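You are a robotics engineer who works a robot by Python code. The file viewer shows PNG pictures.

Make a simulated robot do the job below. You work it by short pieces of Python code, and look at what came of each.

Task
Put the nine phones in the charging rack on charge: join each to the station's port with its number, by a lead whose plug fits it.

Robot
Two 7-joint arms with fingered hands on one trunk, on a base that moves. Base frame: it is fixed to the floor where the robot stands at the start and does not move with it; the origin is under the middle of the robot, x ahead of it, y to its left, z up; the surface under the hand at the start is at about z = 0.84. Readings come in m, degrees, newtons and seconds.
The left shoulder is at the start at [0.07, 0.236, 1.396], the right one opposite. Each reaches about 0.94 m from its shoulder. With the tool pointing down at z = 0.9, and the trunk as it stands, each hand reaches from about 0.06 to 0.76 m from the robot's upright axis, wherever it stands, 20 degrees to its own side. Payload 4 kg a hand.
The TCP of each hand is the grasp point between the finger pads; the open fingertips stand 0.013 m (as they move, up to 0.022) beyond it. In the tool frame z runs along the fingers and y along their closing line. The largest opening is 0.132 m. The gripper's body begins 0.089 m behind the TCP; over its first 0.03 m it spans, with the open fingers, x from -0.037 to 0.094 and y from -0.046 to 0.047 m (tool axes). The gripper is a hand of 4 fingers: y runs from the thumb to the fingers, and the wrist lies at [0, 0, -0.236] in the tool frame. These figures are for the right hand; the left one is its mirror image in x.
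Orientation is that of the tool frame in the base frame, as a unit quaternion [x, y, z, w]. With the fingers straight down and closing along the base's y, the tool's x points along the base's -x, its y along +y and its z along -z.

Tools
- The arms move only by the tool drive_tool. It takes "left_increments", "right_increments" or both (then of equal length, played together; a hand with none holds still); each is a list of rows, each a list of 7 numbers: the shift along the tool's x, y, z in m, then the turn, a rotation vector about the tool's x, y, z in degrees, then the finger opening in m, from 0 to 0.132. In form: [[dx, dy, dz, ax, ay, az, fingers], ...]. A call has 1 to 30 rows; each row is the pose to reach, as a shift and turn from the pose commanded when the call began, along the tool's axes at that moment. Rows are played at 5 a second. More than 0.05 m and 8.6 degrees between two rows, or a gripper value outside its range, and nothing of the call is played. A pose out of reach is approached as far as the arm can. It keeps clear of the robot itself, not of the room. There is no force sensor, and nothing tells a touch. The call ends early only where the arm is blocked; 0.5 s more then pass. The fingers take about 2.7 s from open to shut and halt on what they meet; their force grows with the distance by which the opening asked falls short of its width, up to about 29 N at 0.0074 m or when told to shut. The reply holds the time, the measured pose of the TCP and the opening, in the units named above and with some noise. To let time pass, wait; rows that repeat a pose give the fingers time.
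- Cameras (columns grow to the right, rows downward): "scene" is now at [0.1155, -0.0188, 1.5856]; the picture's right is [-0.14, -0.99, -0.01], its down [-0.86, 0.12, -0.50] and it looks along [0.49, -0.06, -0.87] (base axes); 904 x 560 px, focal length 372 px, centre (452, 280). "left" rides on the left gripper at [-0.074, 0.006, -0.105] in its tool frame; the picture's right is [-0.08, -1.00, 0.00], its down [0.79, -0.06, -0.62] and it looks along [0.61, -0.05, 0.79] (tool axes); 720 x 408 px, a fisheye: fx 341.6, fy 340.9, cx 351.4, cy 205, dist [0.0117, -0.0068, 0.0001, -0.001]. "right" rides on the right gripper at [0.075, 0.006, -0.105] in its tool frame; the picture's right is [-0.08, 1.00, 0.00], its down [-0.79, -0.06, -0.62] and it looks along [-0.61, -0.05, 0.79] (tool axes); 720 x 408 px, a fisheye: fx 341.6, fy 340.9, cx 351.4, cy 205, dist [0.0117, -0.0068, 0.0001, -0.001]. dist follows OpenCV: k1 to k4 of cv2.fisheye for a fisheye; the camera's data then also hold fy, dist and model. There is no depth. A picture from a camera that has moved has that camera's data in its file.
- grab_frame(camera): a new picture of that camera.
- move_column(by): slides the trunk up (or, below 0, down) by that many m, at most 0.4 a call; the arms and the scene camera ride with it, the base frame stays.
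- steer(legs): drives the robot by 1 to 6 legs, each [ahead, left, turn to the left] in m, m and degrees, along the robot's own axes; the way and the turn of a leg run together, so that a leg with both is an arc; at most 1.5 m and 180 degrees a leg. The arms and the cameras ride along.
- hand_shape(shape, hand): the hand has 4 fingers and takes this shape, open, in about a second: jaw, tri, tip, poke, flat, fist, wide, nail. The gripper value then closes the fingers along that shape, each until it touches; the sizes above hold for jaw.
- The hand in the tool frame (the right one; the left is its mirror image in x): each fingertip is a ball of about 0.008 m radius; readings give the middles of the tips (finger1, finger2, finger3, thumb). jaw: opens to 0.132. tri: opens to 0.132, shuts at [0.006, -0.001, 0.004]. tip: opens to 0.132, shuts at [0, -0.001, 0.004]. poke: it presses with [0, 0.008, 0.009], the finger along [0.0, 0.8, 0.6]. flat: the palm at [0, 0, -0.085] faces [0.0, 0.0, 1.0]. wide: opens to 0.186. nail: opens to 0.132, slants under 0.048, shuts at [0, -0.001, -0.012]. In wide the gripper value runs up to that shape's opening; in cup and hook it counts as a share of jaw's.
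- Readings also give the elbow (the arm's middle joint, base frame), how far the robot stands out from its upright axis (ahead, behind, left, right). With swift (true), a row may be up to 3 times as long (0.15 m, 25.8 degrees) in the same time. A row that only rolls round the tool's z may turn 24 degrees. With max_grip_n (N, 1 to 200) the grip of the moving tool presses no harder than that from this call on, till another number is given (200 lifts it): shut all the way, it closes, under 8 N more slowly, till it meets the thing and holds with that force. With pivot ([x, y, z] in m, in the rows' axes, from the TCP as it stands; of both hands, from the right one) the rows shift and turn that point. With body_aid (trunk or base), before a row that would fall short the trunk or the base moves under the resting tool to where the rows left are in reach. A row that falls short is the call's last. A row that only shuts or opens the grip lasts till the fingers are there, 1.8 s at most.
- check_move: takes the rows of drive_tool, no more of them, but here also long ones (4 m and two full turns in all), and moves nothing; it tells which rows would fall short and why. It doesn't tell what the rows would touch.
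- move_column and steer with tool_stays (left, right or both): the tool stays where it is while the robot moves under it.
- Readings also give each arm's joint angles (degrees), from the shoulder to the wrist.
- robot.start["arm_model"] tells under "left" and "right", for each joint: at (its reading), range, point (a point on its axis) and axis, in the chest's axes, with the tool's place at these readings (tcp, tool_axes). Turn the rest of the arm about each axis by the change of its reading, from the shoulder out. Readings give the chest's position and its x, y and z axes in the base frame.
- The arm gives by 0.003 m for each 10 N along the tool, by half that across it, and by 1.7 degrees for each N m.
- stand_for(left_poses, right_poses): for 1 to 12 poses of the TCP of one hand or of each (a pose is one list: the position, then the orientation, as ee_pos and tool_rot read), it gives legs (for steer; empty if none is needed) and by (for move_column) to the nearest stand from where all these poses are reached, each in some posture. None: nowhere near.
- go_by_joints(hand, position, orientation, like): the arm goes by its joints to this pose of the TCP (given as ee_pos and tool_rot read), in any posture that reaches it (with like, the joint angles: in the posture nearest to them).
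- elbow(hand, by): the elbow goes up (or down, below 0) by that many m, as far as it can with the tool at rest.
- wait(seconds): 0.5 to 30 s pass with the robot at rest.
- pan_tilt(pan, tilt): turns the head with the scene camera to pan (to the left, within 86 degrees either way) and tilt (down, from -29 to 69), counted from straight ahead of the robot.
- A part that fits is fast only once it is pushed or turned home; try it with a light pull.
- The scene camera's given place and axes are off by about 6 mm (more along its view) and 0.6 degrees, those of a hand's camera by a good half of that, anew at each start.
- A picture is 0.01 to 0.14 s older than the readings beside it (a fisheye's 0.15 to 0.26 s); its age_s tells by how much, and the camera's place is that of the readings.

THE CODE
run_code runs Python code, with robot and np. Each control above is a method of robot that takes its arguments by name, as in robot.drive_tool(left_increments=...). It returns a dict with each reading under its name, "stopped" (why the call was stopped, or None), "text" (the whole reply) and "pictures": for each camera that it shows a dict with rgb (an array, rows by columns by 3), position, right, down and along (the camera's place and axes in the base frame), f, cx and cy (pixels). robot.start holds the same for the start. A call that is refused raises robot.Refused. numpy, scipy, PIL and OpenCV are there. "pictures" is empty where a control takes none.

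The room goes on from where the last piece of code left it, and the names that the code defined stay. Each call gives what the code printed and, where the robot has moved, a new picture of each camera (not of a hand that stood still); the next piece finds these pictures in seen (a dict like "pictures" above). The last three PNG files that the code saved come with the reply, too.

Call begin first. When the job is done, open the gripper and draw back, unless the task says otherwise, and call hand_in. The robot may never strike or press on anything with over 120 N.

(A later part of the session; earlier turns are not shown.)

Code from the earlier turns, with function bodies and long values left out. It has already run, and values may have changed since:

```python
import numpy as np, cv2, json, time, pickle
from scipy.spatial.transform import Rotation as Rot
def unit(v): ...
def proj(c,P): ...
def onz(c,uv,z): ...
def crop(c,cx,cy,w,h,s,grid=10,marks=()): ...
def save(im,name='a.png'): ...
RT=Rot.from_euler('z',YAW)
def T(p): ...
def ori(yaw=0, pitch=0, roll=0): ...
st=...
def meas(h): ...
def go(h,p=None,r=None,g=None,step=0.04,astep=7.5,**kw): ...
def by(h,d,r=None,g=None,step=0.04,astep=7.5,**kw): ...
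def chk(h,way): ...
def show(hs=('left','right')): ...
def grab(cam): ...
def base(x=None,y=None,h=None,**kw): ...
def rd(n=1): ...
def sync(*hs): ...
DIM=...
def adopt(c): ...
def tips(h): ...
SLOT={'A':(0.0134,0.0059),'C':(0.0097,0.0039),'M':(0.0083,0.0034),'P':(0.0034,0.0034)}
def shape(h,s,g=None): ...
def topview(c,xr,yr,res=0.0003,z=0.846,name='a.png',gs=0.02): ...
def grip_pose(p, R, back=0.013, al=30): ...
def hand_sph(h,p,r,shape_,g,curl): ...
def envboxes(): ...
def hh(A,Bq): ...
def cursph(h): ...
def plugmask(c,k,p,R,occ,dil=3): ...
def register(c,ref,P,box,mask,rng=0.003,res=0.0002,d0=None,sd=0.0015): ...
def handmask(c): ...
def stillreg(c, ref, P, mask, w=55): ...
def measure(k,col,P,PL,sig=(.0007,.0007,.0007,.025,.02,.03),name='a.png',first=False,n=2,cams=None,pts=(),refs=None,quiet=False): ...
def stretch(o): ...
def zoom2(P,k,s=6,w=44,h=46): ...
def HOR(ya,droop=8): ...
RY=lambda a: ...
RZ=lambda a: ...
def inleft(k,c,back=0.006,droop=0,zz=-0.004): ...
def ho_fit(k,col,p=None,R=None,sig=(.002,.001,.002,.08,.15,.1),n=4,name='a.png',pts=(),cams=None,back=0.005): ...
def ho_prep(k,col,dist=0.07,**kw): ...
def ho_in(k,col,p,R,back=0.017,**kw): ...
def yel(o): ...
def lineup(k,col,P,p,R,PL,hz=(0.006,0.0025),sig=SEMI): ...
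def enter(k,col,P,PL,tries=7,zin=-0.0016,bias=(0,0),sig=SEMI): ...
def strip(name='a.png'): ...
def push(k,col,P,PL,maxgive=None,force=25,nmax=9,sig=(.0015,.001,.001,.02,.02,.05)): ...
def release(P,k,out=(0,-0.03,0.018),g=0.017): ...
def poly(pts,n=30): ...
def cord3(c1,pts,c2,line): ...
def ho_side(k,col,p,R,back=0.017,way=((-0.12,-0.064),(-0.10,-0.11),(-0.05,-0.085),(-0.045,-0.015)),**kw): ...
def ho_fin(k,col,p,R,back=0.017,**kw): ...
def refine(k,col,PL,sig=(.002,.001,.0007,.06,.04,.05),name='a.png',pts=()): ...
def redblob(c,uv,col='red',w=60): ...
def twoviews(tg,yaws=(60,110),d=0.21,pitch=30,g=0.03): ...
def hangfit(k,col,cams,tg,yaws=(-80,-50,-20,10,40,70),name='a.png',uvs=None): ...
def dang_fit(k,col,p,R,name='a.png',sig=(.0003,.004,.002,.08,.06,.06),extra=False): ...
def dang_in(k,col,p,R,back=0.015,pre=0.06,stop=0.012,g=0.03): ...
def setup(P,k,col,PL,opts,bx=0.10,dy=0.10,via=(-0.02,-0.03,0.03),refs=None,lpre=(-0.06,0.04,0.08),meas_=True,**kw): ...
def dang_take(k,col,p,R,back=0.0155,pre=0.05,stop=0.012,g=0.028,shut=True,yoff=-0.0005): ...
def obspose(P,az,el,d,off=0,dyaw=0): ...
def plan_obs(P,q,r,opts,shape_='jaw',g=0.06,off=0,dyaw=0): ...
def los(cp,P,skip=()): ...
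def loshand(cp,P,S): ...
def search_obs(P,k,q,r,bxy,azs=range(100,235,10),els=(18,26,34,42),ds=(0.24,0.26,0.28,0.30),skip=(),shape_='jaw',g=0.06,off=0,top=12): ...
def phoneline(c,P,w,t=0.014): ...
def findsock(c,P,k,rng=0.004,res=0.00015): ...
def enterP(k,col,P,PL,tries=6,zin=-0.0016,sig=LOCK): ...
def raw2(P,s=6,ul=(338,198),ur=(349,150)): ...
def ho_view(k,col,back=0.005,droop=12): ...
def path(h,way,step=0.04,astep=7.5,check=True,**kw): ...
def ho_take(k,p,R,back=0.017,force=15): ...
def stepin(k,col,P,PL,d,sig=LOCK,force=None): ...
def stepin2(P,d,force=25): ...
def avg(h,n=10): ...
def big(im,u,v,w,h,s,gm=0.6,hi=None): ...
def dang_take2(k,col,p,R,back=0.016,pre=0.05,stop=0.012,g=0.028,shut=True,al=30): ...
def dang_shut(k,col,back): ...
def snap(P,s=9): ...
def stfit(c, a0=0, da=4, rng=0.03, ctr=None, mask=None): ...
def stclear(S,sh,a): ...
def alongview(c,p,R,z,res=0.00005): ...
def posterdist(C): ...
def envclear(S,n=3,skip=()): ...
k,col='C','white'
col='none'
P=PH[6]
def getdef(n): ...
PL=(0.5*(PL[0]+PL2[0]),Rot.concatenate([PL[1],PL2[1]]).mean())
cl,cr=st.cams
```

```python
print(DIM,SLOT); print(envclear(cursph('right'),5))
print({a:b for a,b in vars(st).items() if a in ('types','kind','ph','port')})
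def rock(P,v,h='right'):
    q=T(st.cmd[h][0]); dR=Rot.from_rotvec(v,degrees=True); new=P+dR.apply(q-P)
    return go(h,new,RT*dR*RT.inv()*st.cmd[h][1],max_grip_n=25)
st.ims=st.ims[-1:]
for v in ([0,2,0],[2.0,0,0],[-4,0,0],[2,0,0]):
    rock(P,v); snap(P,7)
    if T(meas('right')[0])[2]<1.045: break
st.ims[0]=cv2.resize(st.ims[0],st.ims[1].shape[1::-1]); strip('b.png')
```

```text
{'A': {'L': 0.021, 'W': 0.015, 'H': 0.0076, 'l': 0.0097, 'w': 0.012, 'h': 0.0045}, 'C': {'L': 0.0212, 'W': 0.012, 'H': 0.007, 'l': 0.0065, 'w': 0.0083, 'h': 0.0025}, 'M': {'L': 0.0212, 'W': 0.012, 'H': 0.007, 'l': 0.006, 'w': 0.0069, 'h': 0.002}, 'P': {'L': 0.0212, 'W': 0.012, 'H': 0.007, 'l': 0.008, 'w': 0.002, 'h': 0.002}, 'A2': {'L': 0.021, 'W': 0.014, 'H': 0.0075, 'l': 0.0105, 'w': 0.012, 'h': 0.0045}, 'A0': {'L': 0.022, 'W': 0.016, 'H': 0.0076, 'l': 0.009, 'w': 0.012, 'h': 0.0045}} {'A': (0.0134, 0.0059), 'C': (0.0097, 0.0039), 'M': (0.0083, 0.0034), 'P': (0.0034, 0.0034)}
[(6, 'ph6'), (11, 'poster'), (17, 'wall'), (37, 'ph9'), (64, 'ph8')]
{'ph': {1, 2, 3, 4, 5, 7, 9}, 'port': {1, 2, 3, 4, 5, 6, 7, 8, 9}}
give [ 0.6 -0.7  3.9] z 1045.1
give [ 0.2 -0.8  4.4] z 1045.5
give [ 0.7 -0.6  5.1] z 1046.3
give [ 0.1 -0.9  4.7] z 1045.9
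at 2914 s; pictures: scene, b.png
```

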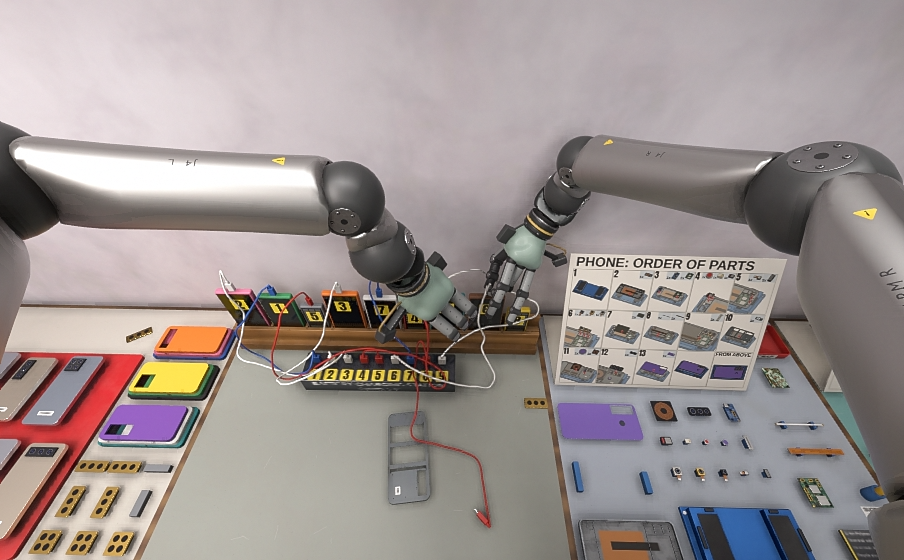

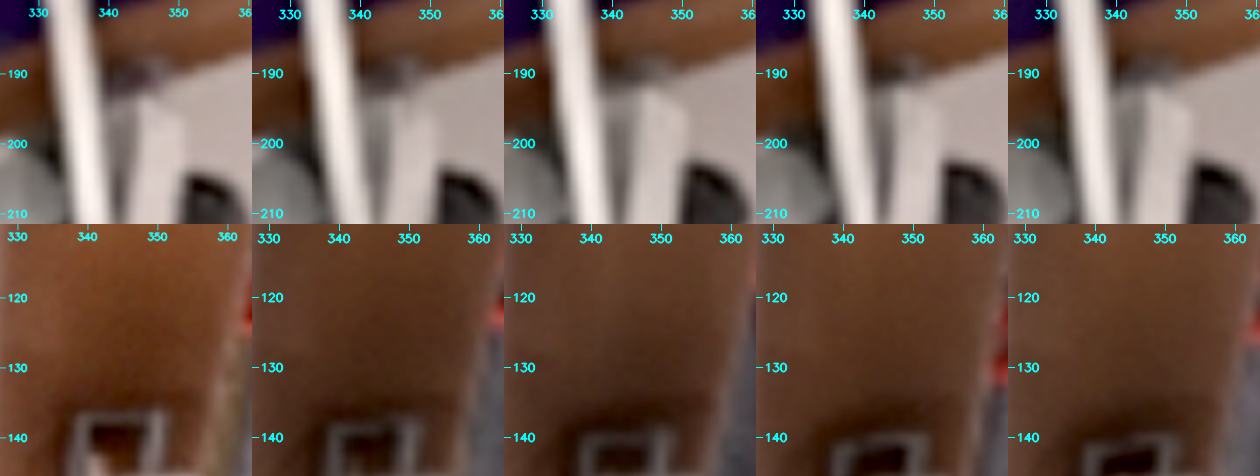

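```python
def snap2(P,s=7):
    rd(); cams=[grab(h,3) for h in ('left','right')]; st.cams=cams; st.dz=T(meas('right')[0]-st.cmd['right'][0]); ul=proj(st.ref['left'],P)
    st.ims.append(np.vstack([stretch(crop(cams[0],ul[0],ul[1]+5,36,32,s,10)),stretch(crop(cams[1],346,142,36,36,s,10))])); print('give',np.round(st.dz*1000,1),'z',round(T(meas('right')[0])[2]*1000,1))
st.ims=[]; snap2(P)
for i in range(3):
    by('right',[0,0,-0.0011],max_grip_n=25); snap2(P)
    if st.dz[2]>0.0068: break
strip('b.png')
```

```text
give [ 0.  -1.   4.6] z 1045.8
give [ 0.4 -0.8  5.4] z 1045.5
give [ 0.5 -0.6  2.5] z 1041.5
give [0.6 0.1 3.2] z 1041.1
at 2919 s; pictures: scene, right, b.png
```

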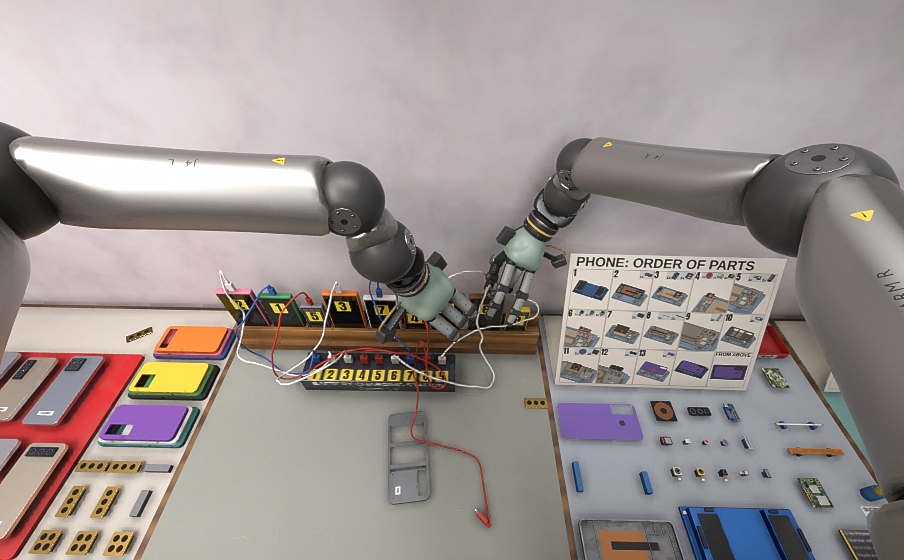

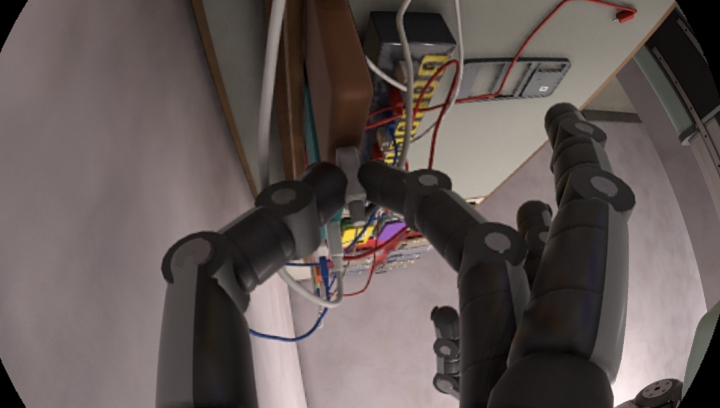

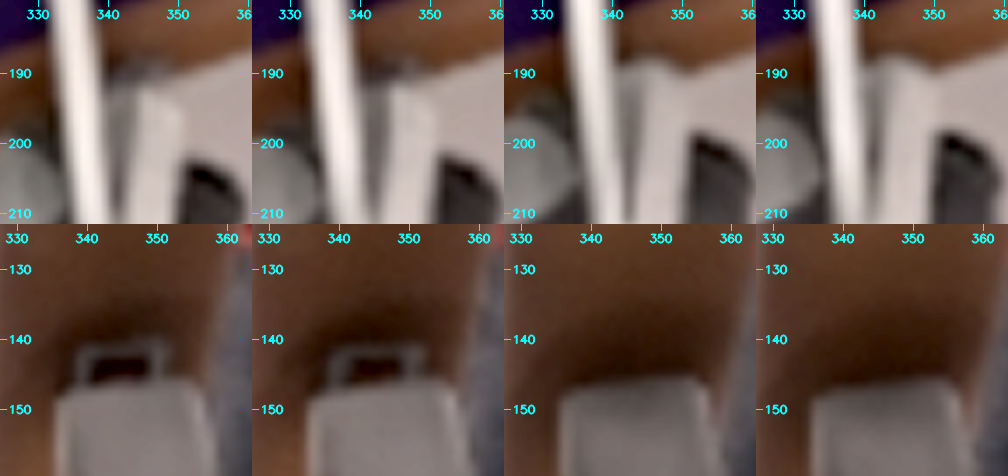

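```python
st.ims=st.ims[-1:]
for i in range(2):
    by('right',[0,0,-0.0011],max_grip_n=25); snap2(P)
strip('a.png')
release(P,k,out=(0,-0.012,0.028)); st.ph.add(6)
print(envclear(cursph('right'),4))
```

```text
give [ 0.6 -0.4  5.5] z 1042.3
give [ 1.  -0.3  6.5] z 1042.2
[(5, 'plug_ph6'), (8, 'wall'), (10, 'poster'), (30, 'ph6')]
at 2924 s; pictures: scene, right, a.png, b.png
```

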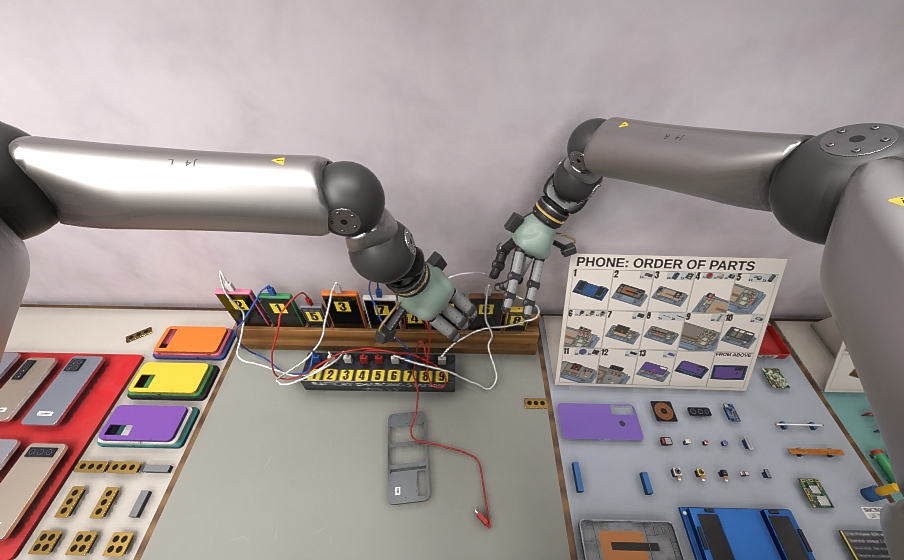

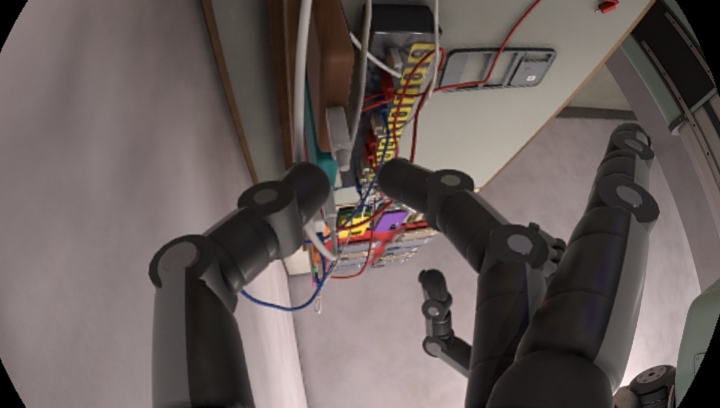

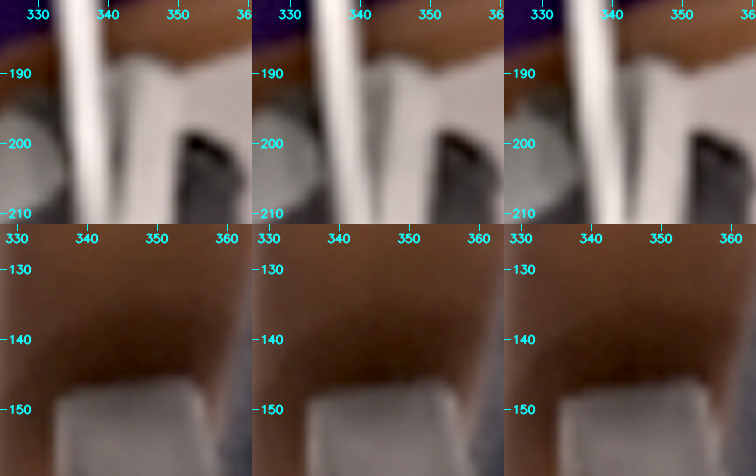

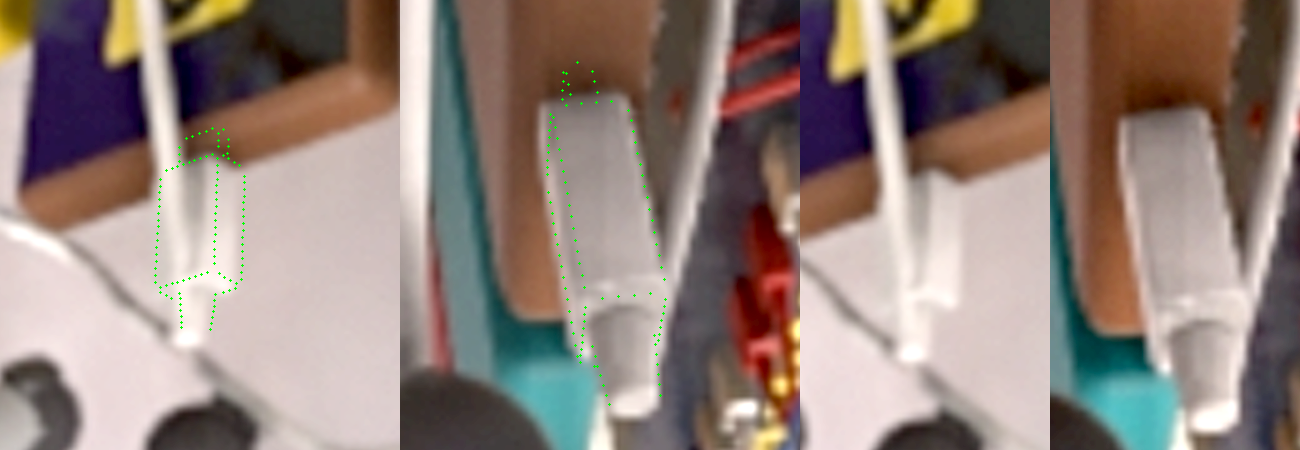

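```python
by('right',[-0.008,0.004,0.03],step=0.01); print(envclear(cursph('right'),3))
by('right',[-0.03,0.01,0.03],step=0.015); print(envclear(cursph('right'),3), hh(cursph('right'),cursph('left')))
by('left',[-0.03,0.03,0.03],step=0.015)
```

```text
[(15, 'wall'), (22, 'plug_ph6'), (30, 'poster')]
[(45, 'wall'), (53, 'plug_ph6'), (72, 'poster')] 24
at 2928 s; pictures: scene, right, left
```

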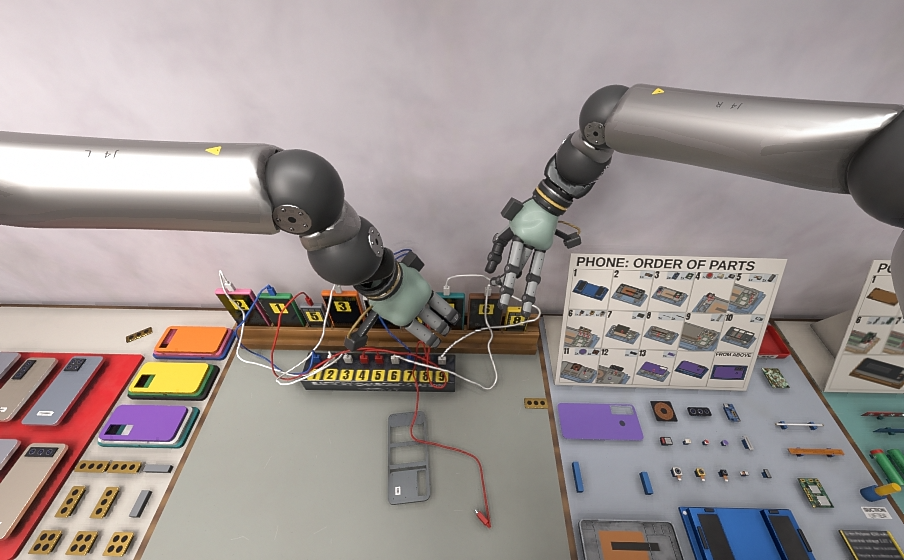

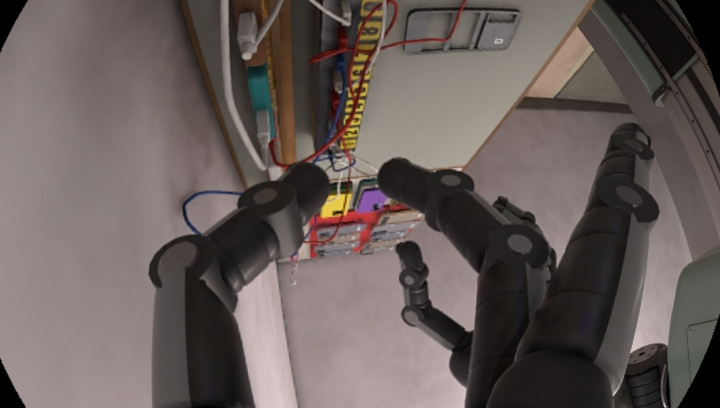

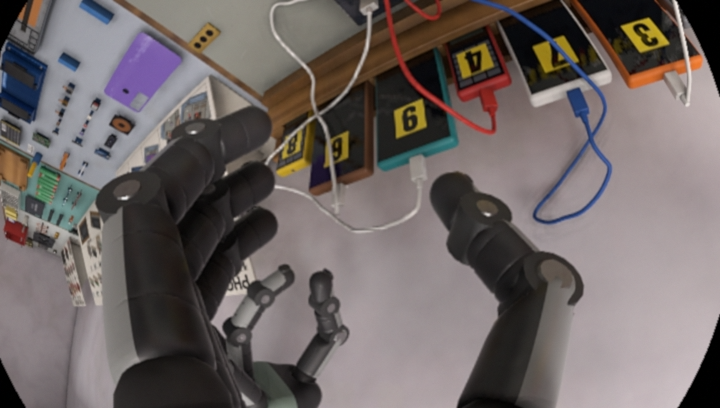

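```python
for n in ('go','path','base','shape','look','topview','flat','pickpose','hover','pick','ho_view','ho_side','ho_fin','ho_take','refine','cord3','sc','stfit'):
    print(getdef(n))
by('left',[-0.08,0.06,0.03]); by('right',[-0.12,0.0,0.02])
show()
```

```text
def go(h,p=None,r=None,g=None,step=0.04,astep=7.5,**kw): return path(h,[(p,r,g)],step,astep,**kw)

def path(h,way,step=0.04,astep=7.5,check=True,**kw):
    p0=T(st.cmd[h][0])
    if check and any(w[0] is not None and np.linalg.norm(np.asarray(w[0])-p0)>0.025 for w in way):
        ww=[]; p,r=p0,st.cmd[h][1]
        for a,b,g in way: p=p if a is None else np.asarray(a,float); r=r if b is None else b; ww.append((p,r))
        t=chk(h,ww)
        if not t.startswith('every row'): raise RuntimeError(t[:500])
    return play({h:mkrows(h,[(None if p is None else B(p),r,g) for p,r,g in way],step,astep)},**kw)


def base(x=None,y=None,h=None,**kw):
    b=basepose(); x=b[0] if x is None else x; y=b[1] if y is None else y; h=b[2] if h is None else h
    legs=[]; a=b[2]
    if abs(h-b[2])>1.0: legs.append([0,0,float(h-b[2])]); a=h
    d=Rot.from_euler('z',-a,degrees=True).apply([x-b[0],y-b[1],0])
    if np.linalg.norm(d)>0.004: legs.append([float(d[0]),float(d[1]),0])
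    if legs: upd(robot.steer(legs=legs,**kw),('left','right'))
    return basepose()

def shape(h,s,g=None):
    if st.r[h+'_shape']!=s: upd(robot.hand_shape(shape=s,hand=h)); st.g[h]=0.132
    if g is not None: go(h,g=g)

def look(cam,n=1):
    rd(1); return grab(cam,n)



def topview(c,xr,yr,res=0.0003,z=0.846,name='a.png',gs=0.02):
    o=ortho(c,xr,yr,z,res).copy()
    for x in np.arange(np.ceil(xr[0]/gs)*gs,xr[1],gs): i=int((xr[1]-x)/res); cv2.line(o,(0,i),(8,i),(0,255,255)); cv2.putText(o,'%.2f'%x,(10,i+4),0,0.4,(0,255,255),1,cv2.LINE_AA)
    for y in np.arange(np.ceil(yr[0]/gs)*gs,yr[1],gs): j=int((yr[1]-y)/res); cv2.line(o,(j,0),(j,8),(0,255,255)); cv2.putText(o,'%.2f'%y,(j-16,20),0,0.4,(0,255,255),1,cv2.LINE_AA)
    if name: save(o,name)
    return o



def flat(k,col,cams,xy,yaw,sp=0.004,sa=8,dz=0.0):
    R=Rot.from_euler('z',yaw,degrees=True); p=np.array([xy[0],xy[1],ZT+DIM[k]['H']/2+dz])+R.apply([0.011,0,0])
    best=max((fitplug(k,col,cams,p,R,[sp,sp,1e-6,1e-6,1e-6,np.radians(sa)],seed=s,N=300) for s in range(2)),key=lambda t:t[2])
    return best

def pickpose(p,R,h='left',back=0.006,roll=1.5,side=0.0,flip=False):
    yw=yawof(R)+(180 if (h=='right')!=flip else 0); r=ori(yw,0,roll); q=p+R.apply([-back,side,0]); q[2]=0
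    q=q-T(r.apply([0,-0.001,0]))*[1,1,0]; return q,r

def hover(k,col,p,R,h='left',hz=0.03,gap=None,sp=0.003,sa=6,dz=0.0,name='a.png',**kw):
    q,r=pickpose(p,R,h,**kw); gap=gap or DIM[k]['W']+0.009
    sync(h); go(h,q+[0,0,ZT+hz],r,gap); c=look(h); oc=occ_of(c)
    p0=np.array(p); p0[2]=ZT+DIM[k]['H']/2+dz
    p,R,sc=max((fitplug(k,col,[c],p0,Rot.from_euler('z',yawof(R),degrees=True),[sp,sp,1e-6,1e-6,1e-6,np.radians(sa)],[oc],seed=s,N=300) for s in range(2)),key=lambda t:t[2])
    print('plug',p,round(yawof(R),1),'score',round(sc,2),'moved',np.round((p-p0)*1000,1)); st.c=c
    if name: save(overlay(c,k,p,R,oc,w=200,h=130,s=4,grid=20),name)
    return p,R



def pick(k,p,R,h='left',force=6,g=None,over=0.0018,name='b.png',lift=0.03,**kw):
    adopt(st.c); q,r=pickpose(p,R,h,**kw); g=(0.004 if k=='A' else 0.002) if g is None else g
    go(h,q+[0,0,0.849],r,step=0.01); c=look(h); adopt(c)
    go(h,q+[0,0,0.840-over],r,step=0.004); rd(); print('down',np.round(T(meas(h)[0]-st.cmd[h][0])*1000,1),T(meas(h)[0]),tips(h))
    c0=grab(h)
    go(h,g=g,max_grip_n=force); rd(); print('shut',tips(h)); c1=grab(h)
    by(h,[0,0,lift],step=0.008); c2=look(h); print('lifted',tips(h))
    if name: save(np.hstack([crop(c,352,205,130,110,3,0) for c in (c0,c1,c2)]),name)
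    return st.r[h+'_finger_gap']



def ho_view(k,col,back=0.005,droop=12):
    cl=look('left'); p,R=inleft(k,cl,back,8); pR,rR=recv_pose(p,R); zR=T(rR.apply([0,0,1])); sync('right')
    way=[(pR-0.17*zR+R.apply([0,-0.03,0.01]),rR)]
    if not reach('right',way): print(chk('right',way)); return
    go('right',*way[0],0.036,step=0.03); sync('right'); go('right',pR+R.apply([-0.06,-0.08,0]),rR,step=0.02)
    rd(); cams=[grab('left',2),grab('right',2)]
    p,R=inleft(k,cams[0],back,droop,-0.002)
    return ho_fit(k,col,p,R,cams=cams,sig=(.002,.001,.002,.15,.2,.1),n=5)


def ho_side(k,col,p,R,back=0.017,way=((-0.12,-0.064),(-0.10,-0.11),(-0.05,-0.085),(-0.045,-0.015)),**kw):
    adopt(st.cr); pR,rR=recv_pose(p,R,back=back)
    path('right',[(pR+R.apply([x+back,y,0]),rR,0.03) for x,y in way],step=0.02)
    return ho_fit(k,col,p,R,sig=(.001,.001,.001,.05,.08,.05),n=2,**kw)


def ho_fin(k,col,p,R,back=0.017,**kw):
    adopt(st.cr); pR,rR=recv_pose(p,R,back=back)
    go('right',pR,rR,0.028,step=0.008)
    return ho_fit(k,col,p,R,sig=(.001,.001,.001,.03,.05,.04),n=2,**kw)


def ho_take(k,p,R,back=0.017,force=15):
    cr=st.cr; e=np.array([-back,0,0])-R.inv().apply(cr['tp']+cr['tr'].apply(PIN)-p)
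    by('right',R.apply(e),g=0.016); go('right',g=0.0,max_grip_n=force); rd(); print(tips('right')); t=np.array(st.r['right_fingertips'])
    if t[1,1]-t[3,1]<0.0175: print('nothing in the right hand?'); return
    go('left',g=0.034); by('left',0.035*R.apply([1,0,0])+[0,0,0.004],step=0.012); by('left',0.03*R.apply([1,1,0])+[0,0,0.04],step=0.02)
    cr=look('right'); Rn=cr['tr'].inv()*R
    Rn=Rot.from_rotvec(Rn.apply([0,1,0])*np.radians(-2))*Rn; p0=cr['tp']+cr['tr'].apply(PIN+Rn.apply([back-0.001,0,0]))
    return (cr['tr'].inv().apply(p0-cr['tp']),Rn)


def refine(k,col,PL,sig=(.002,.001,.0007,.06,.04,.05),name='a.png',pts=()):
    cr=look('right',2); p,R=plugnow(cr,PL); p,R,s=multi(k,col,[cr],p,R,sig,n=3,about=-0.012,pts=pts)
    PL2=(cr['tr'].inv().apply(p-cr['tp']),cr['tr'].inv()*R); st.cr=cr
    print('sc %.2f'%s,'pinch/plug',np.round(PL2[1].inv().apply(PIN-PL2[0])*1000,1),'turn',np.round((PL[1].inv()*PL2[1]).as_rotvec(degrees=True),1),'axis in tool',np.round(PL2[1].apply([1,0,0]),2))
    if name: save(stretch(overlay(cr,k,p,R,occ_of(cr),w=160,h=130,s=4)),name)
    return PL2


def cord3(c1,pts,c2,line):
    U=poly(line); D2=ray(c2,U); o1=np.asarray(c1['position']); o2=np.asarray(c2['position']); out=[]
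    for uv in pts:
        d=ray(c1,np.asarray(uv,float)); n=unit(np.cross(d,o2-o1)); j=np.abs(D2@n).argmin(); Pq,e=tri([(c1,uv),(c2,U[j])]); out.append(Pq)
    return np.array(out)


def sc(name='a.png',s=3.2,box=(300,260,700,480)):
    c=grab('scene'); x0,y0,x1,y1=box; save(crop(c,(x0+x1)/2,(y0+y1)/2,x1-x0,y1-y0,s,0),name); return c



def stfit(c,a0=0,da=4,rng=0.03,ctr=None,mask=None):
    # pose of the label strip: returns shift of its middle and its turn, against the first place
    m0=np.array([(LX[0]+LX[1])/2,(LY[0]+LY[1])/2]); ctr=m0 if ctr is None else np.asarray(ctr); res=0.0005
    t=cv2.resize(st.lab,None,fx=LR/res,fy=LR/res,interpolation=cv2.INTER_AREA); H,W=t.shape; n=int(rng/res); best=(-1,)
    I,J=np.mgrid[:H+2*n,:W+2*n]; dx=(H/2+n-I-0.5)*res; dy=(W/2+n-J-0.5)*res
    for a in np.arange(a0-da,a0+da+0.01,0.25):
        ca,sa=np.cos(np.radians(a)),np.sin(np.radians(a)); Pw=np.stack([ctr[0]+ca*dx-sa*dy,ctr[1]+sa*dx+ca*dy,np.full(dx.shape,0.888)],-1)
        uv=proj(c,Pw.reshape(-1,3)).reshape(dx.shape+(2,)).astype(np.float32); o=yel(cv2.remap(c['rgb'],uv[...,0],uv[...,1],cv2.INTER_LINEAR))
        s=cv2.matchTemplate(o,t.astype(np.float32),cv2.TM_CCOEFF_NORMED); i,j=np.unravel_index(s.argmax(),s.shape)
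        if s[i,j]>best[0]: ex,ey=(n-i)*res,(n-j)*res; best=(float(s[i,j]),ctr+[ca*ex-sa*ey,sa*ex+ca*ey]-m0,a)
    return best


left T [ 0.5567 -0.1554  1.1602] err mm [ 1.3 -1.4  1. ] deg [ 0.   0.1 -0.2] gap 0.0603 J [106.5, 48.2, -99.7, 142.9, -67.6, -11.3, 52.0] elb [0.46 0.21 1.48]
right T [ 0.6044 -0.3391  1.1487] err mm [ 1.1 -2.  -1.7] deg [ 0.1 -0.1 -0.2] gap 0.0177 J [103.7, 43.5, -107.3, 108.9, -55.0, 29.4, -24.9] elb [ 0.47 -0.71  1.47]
at 2931 s; pictures: scene, right, left
```

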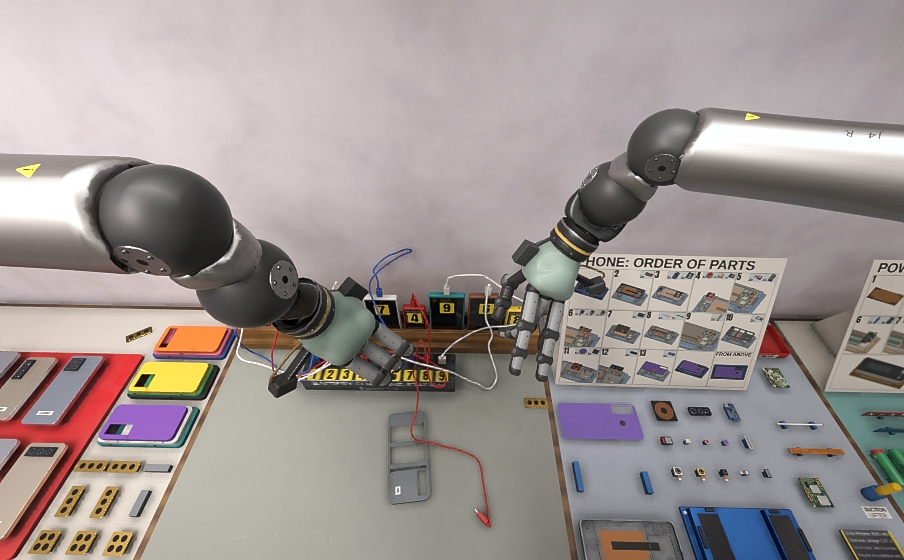

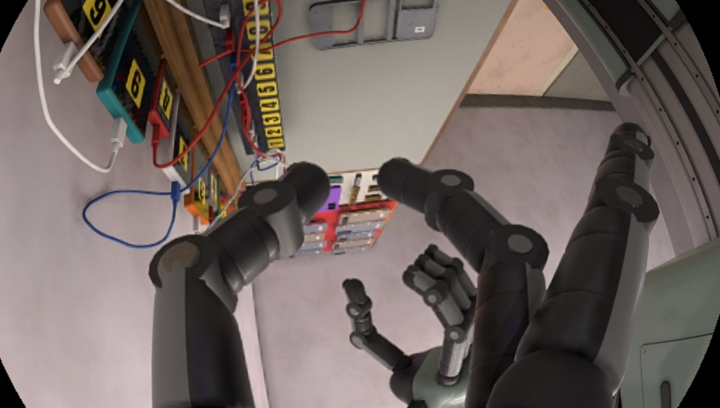

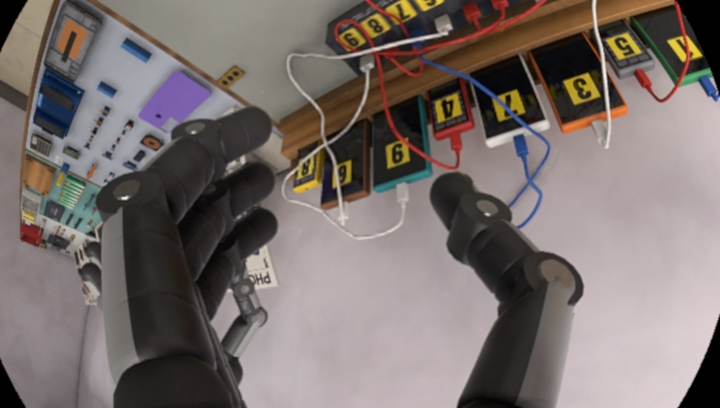

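```python
sync('right'); go('right',(0.52,-0.52,1.17),ori(85,35))
sync('left'); go('left',(0.56,-0.13,1.14),ori(60,0))
print(base(-0.09,-0.43,0))
sync('left'); print(chk('left',[((0.39,-0.30,0.97),ori(45,0))]))
go('left',(0.39,-0.30,0.97),ori(45,0)); shape('left','nail',0.04)
c=look('left',2); topview(c,(0.33,0.50),(-0.40,-0.20),res=0.00025)
show()
```

```text
[-0.0773 -0.4193 -0.3   ]
every row is in reach
left fingertips at the last pose, as now bent (base frame): [[0.288, -0.354, 0.963], [0.268, -0.365, 0.963], [0.248, -0.376, 0.963], [0.305, -0.434, 0.965]]
left T [ 0.3914 -0.3016  0.9697] err mm [ 1.4 -1.6 -0.3] deg [ 0.2 -0.3 -0.1] gap 0.0394 J [97.0, 24.7, -124.8, 106.1, -57.4, -2.5, -56.0] elb [ 0.32 -0.07  1.44]
right T [ 0.304  -0.6833  1.1722] err mm [-0.2  1.7  0.2] deg [-0.1  0.1 -0. ] gap 0.0177 J [115.2, 87.2, -111.0, 131.1, -64.3, 25.7, -34.5] elb [ 0.04 -1.    1.42]
at 2944 s; pictures: scene, right, left, a.png
```

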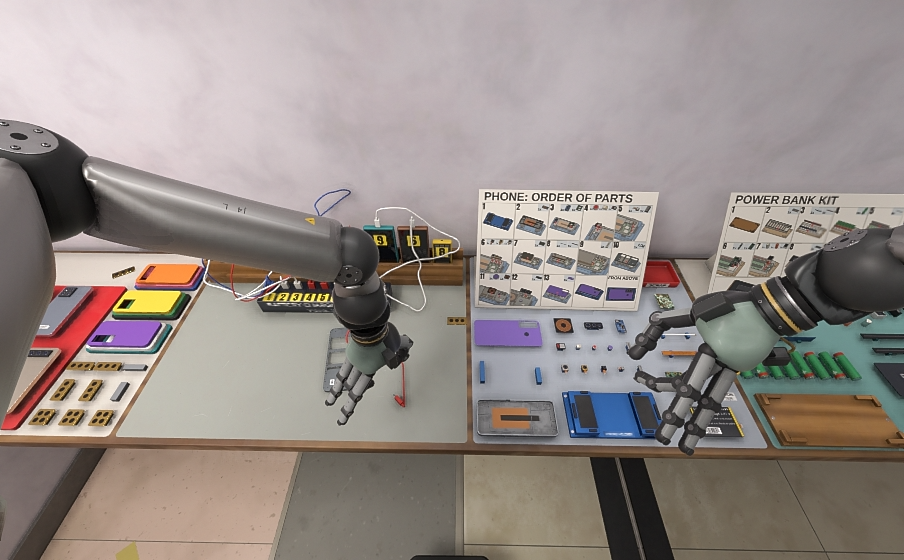

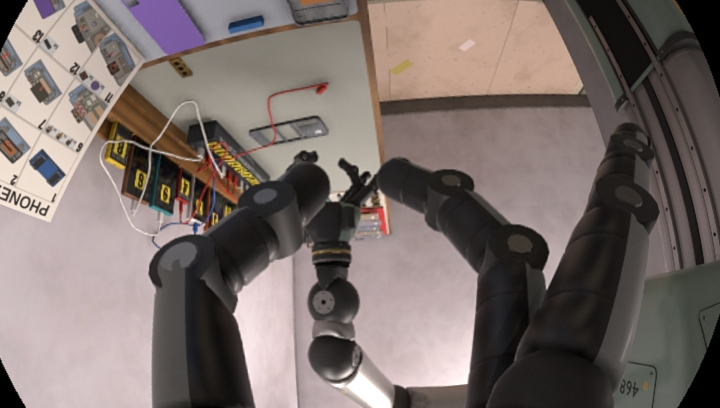

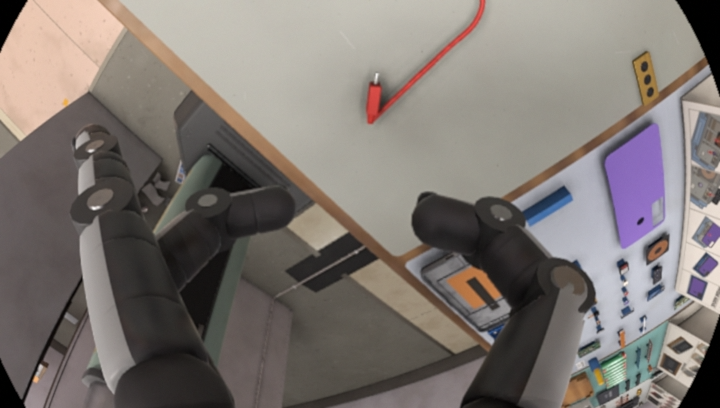

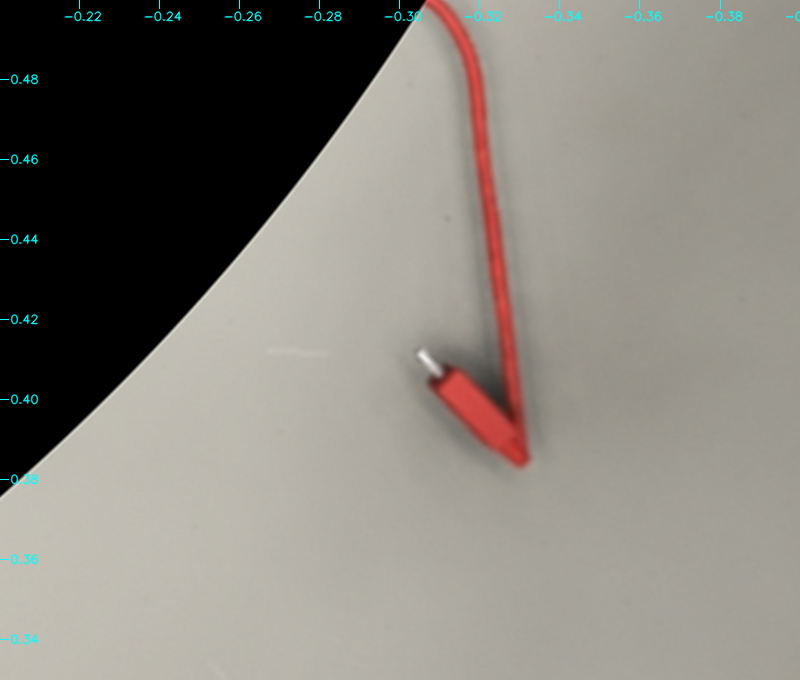

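```python
k='P'; col='red'
go('left',(0.405,-0.315,0.90),ori(30,0)); c=look('left',3)
u=proj(c,np.array([0.397,-0.319,0.846])); save(crop(c,u[0],u[1],130,110,7,10),'a.png')
print(getdef('overlay')); print(getdef('fitplug')); print(getdef('inleft')); print(getdef('recv_pose')); print(getdef('ho_fit'))
```

```text
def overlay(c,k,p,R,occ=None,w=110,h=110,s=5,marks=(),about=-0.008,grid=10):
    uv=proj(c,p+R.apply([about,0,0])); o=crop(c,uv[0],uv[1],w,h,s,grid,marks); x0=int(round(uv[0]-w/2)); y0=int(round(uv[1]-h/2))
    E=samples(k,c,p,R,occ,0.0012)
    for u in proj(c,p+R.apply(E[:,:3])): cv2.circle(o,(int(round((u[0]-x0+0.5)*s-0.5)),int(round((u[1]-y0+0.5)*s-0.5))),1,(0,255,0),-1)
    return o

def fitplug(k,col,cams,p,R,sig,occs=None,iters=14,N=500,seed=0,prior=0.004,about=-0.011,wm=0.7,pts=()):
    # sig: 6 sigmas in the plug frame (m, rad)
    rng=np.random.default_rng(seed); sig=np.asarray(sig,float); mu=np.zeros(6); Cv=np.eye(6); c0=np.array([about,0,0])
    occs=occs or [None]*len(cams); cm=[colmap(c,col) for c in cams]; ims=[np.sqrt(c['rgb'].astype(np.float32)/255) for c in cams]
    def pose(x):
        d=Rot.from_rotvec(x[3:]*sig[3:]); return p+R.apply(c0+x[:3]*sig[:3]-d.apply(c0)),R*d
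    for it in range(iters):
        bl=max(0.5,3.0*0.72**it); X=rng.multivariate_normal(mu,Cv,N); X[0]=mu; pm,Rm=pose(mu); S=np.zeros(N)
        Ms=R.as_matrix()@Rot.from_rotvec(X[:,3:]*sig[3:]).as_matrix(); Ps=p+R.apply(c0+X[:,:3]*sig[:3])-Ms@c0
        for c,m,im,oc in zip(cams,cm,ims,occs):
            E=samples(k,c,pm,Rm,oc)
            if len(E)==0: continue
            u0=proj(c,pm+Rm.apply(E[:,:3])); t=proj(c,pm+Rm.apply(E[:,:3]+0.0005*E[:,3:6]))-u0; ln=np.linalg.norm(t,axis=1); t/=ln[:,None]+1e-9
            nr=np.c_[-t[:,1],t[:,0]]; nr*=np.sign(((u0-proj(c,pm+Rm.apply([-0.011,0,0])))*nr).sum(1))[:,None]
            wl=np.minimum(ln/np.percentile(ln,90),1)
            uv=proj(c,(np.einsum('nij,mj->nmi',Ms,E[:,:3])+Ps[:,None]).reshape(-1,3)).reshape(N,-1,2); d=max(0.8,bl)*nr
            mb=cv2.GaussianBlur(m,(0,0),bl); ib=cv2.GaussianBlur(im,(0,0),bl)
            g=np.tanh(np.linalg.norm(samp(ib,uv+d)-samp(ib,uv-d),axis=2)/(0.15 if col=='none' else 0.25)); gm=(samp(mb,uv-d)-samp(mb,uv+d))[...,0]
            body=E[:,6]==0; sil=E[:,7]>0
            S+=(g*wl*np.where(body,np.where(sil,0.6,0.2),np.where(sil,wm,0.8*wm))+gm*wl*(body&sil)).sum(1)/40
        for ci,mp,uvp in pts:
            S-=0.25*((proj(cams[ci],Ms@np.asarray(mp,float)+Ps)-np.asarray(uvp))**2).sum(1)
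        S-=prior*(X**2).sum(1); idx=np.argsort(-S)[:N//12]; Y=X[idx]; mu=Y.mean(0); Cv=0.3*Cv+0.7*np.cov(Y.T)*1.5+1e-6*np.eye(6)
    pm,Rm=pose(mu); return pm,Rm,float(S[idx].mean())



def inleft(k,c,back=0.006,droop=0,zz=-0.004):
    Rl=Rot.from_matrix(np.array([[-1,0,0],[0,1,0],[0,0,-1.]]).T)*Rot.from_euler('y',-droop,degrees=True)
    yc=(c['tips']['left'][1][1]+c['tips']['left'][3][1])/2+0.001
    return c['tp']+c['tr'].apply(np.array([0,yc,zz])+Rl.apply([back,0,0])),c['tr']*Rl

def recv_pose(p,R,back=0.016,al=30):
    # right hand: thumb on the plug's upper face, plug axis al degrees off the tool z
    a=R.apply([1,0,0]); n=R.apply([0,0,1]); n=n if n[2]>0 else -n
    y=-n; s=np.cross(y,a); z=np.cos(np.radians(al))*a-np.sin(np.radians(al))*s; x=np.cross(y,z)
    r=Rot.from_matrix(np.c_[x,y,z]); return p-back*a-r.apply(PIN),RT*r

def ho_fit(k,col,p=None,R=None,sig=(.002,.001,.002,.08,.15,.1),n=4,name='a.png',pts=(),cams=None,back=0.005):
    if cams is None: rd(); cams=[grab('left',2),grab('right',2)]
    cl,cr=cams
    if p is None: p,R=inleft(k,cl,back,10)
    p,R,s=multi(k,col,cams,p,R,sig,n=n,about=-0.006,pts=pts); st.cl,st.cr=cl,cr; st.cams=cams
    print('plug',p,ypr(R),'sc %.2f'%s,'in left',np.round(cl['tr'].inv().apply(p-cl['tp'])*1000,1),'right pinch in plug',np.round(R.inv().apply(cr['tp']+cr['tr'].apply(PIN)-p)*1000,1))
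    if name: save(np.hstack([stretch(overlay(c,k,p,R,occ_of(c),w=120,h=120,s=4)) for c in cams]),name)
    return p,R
at 2945 s; pictures: scene, left, a.png
```

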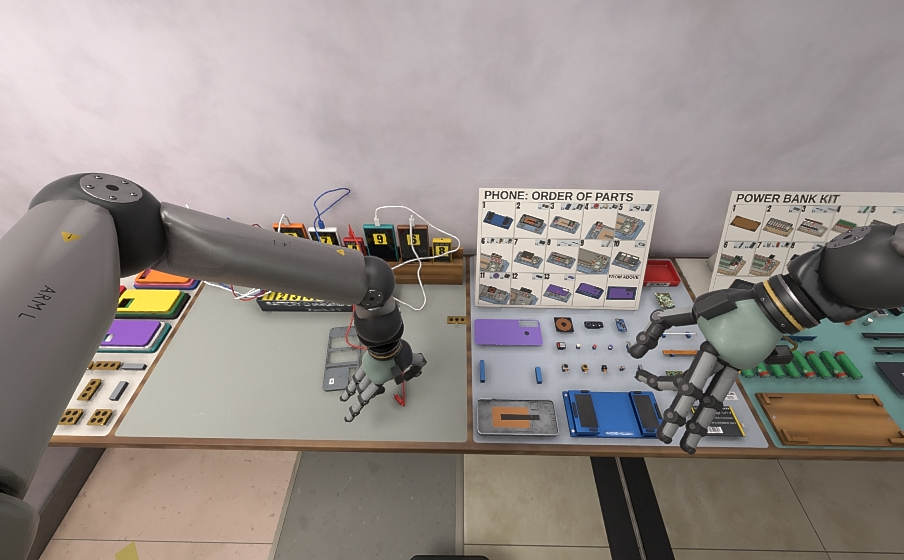

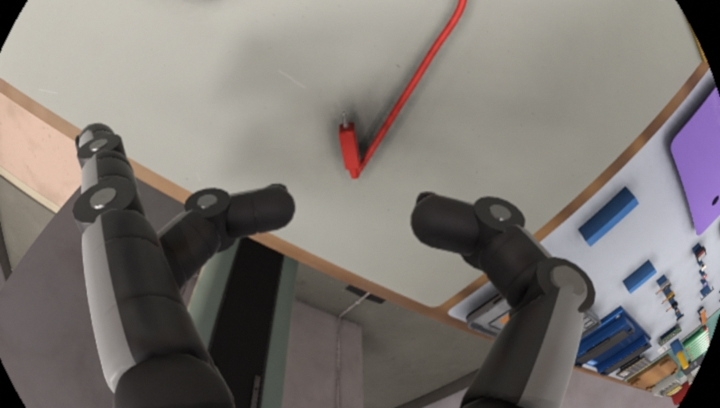

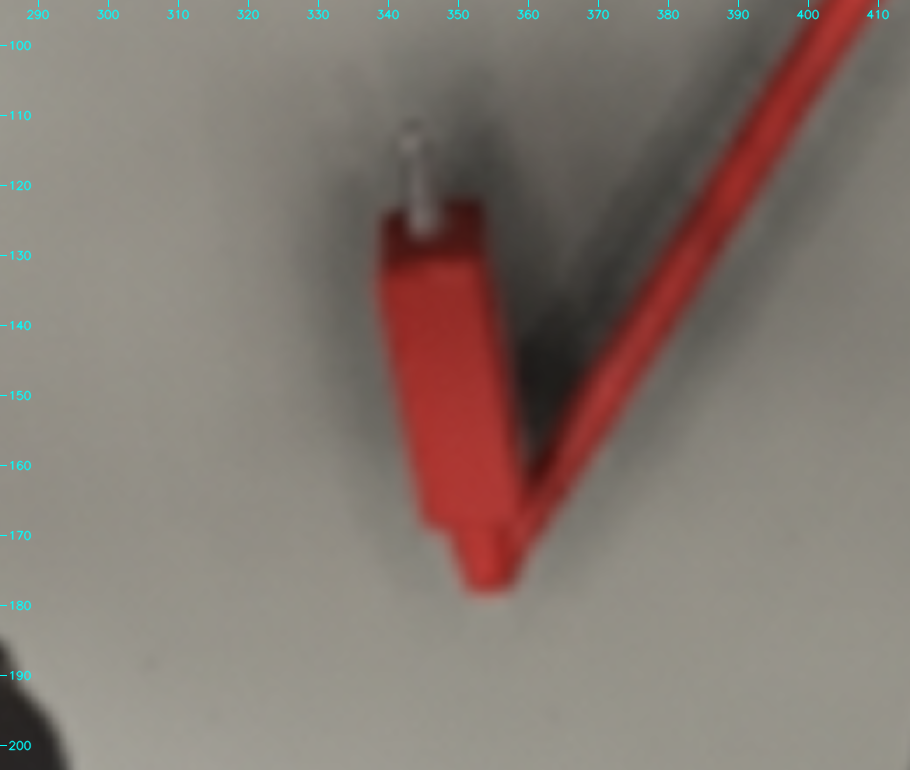

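```python
a=onz(c,np.array([389.,120.]),0.8438); b=onz(c,np.array([440.,42.]),0.8438); print(a,b)
d=unit(b-a); hd=np.degrees(np.arctan2(d[1],d[0])); boot=onz(c,np.array([354.,177.]),0.848); print(hd,boot)
q=a+d*(0.05-np.linalg.norm((a-boot)[:2])); r=ori(hd,0,3); q=q-T(r.apply([0,-0.001,0]))*[1,1,0]; print(q)
sync('left'); go('left',(q[0],q[1],0.865),r,0.018); c=look('left',2)
u=proj(c,np.array([q[0],q[1],0.8438])); save(crop(c,u[0],u[1],200,140,4,20,marks=[u]),'a.png'); print(tips('left'))
```

```text
[ 0.421  -0.3264  0.8438] [ 0.4675 -0.3212  0.8438]
6.378046370328919 [ 0.3848 -0.33    0.848 ]
[ 0.4344 -0.3239  0.8438]
(0.0179, [[-22, 100, -10], [-1, 16, -11], [22, 100, -10], [0, -19, -13]])
at 2947 s; pictures: scene, left, a.png
```

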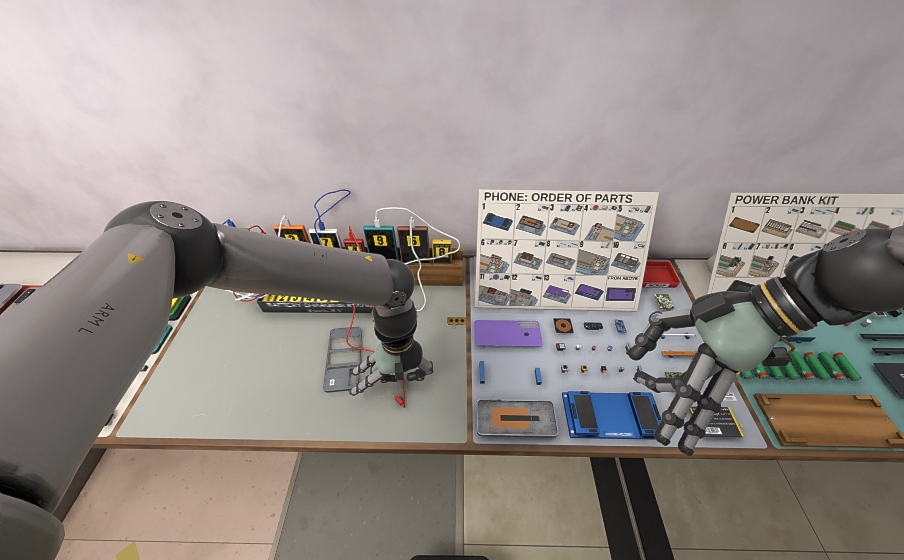

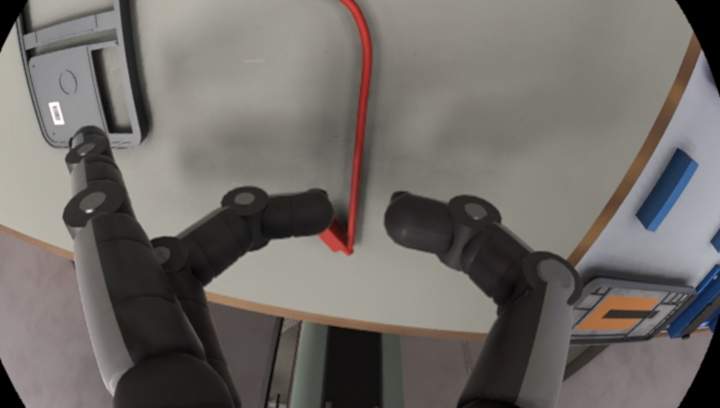

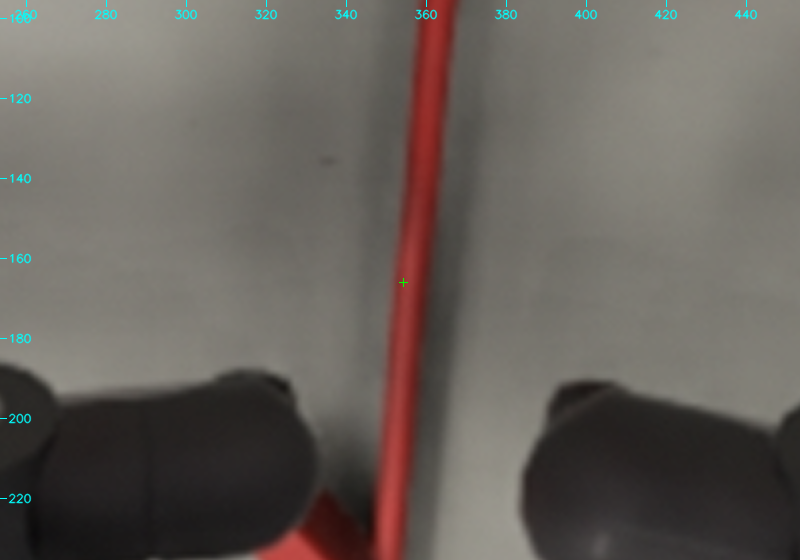

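```python
for uv in ((148,110),(138,146),(128,0),(45,146)): print(onz(c,np.array(uv,float),0.846))
p_,r_=meas('left'); print([np.round(T(p_+r_.apply(t)),3) for t in st.r['left_fingertips']])
```

```text
[ 0.4482 -0.2283  0.846 ]
[ 0.4283 -0.2194  0.846 ]
[ 0.4978 -0.2207  0.846 ]
[ 0.4196 -0.1448  0.846 ]
[array([ 0.447, -0.222,  0.881]), array([ 0.435, -0.309,  0.878]), array([ 0.403, -0.227,  0.882]), array([ 0.438, -0.343,  0.878])]
at 2947 s; pictures: none, as the robot has not moved
```

```python
qc=onz(c,np.array([355.7,160.]),0.8438); print(qc)
adopt(c); r=ori(27,0,3.5); q=qc-T(r.apply([0,-0.001,0]))*[1,1,0]
go('left',(q[0],q[1],0.855),r,0.016); c=look('left'); adopt(c)
p_,r_=meas('left'); print([np.round(T(p_+r_.apply(t)),3) for t in st.r['left_fingertips']])
go('left',(q[0],q[1],0.8387),r,step=0.005); c1=look('left')
go('left',g=0.0,max_grip_n=5); c2=look('left'); print(tips('left'))
by('left',[0,0,0.013],step=0.007); c3=look('left'); print(tips('left'))
save(np.hstack([crop(x,352,205,150,130,2.6,0) for x in (c1,c2,c3)]),'a.png')
```

```text
[ 0.4376 -0.3239  0.8438]
[array([ 0.412, -0.221,  0.873]), array([ 0.43 , -0.308,  0.866]), array([ 0.37 , -0.243,  0.873]), array([ 0.444, -0.338,  0.866])]
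(0.0, [[-24, 96, -7], [0, 5, -9], [23, 96, -6], [0, -10, -10]])
(0.0, [[-23, 82, 3], [0, 5, -9], [22, 82, 1], [0, -10, -10]])
at 2953 s; pictures: scene, left, a.png
```

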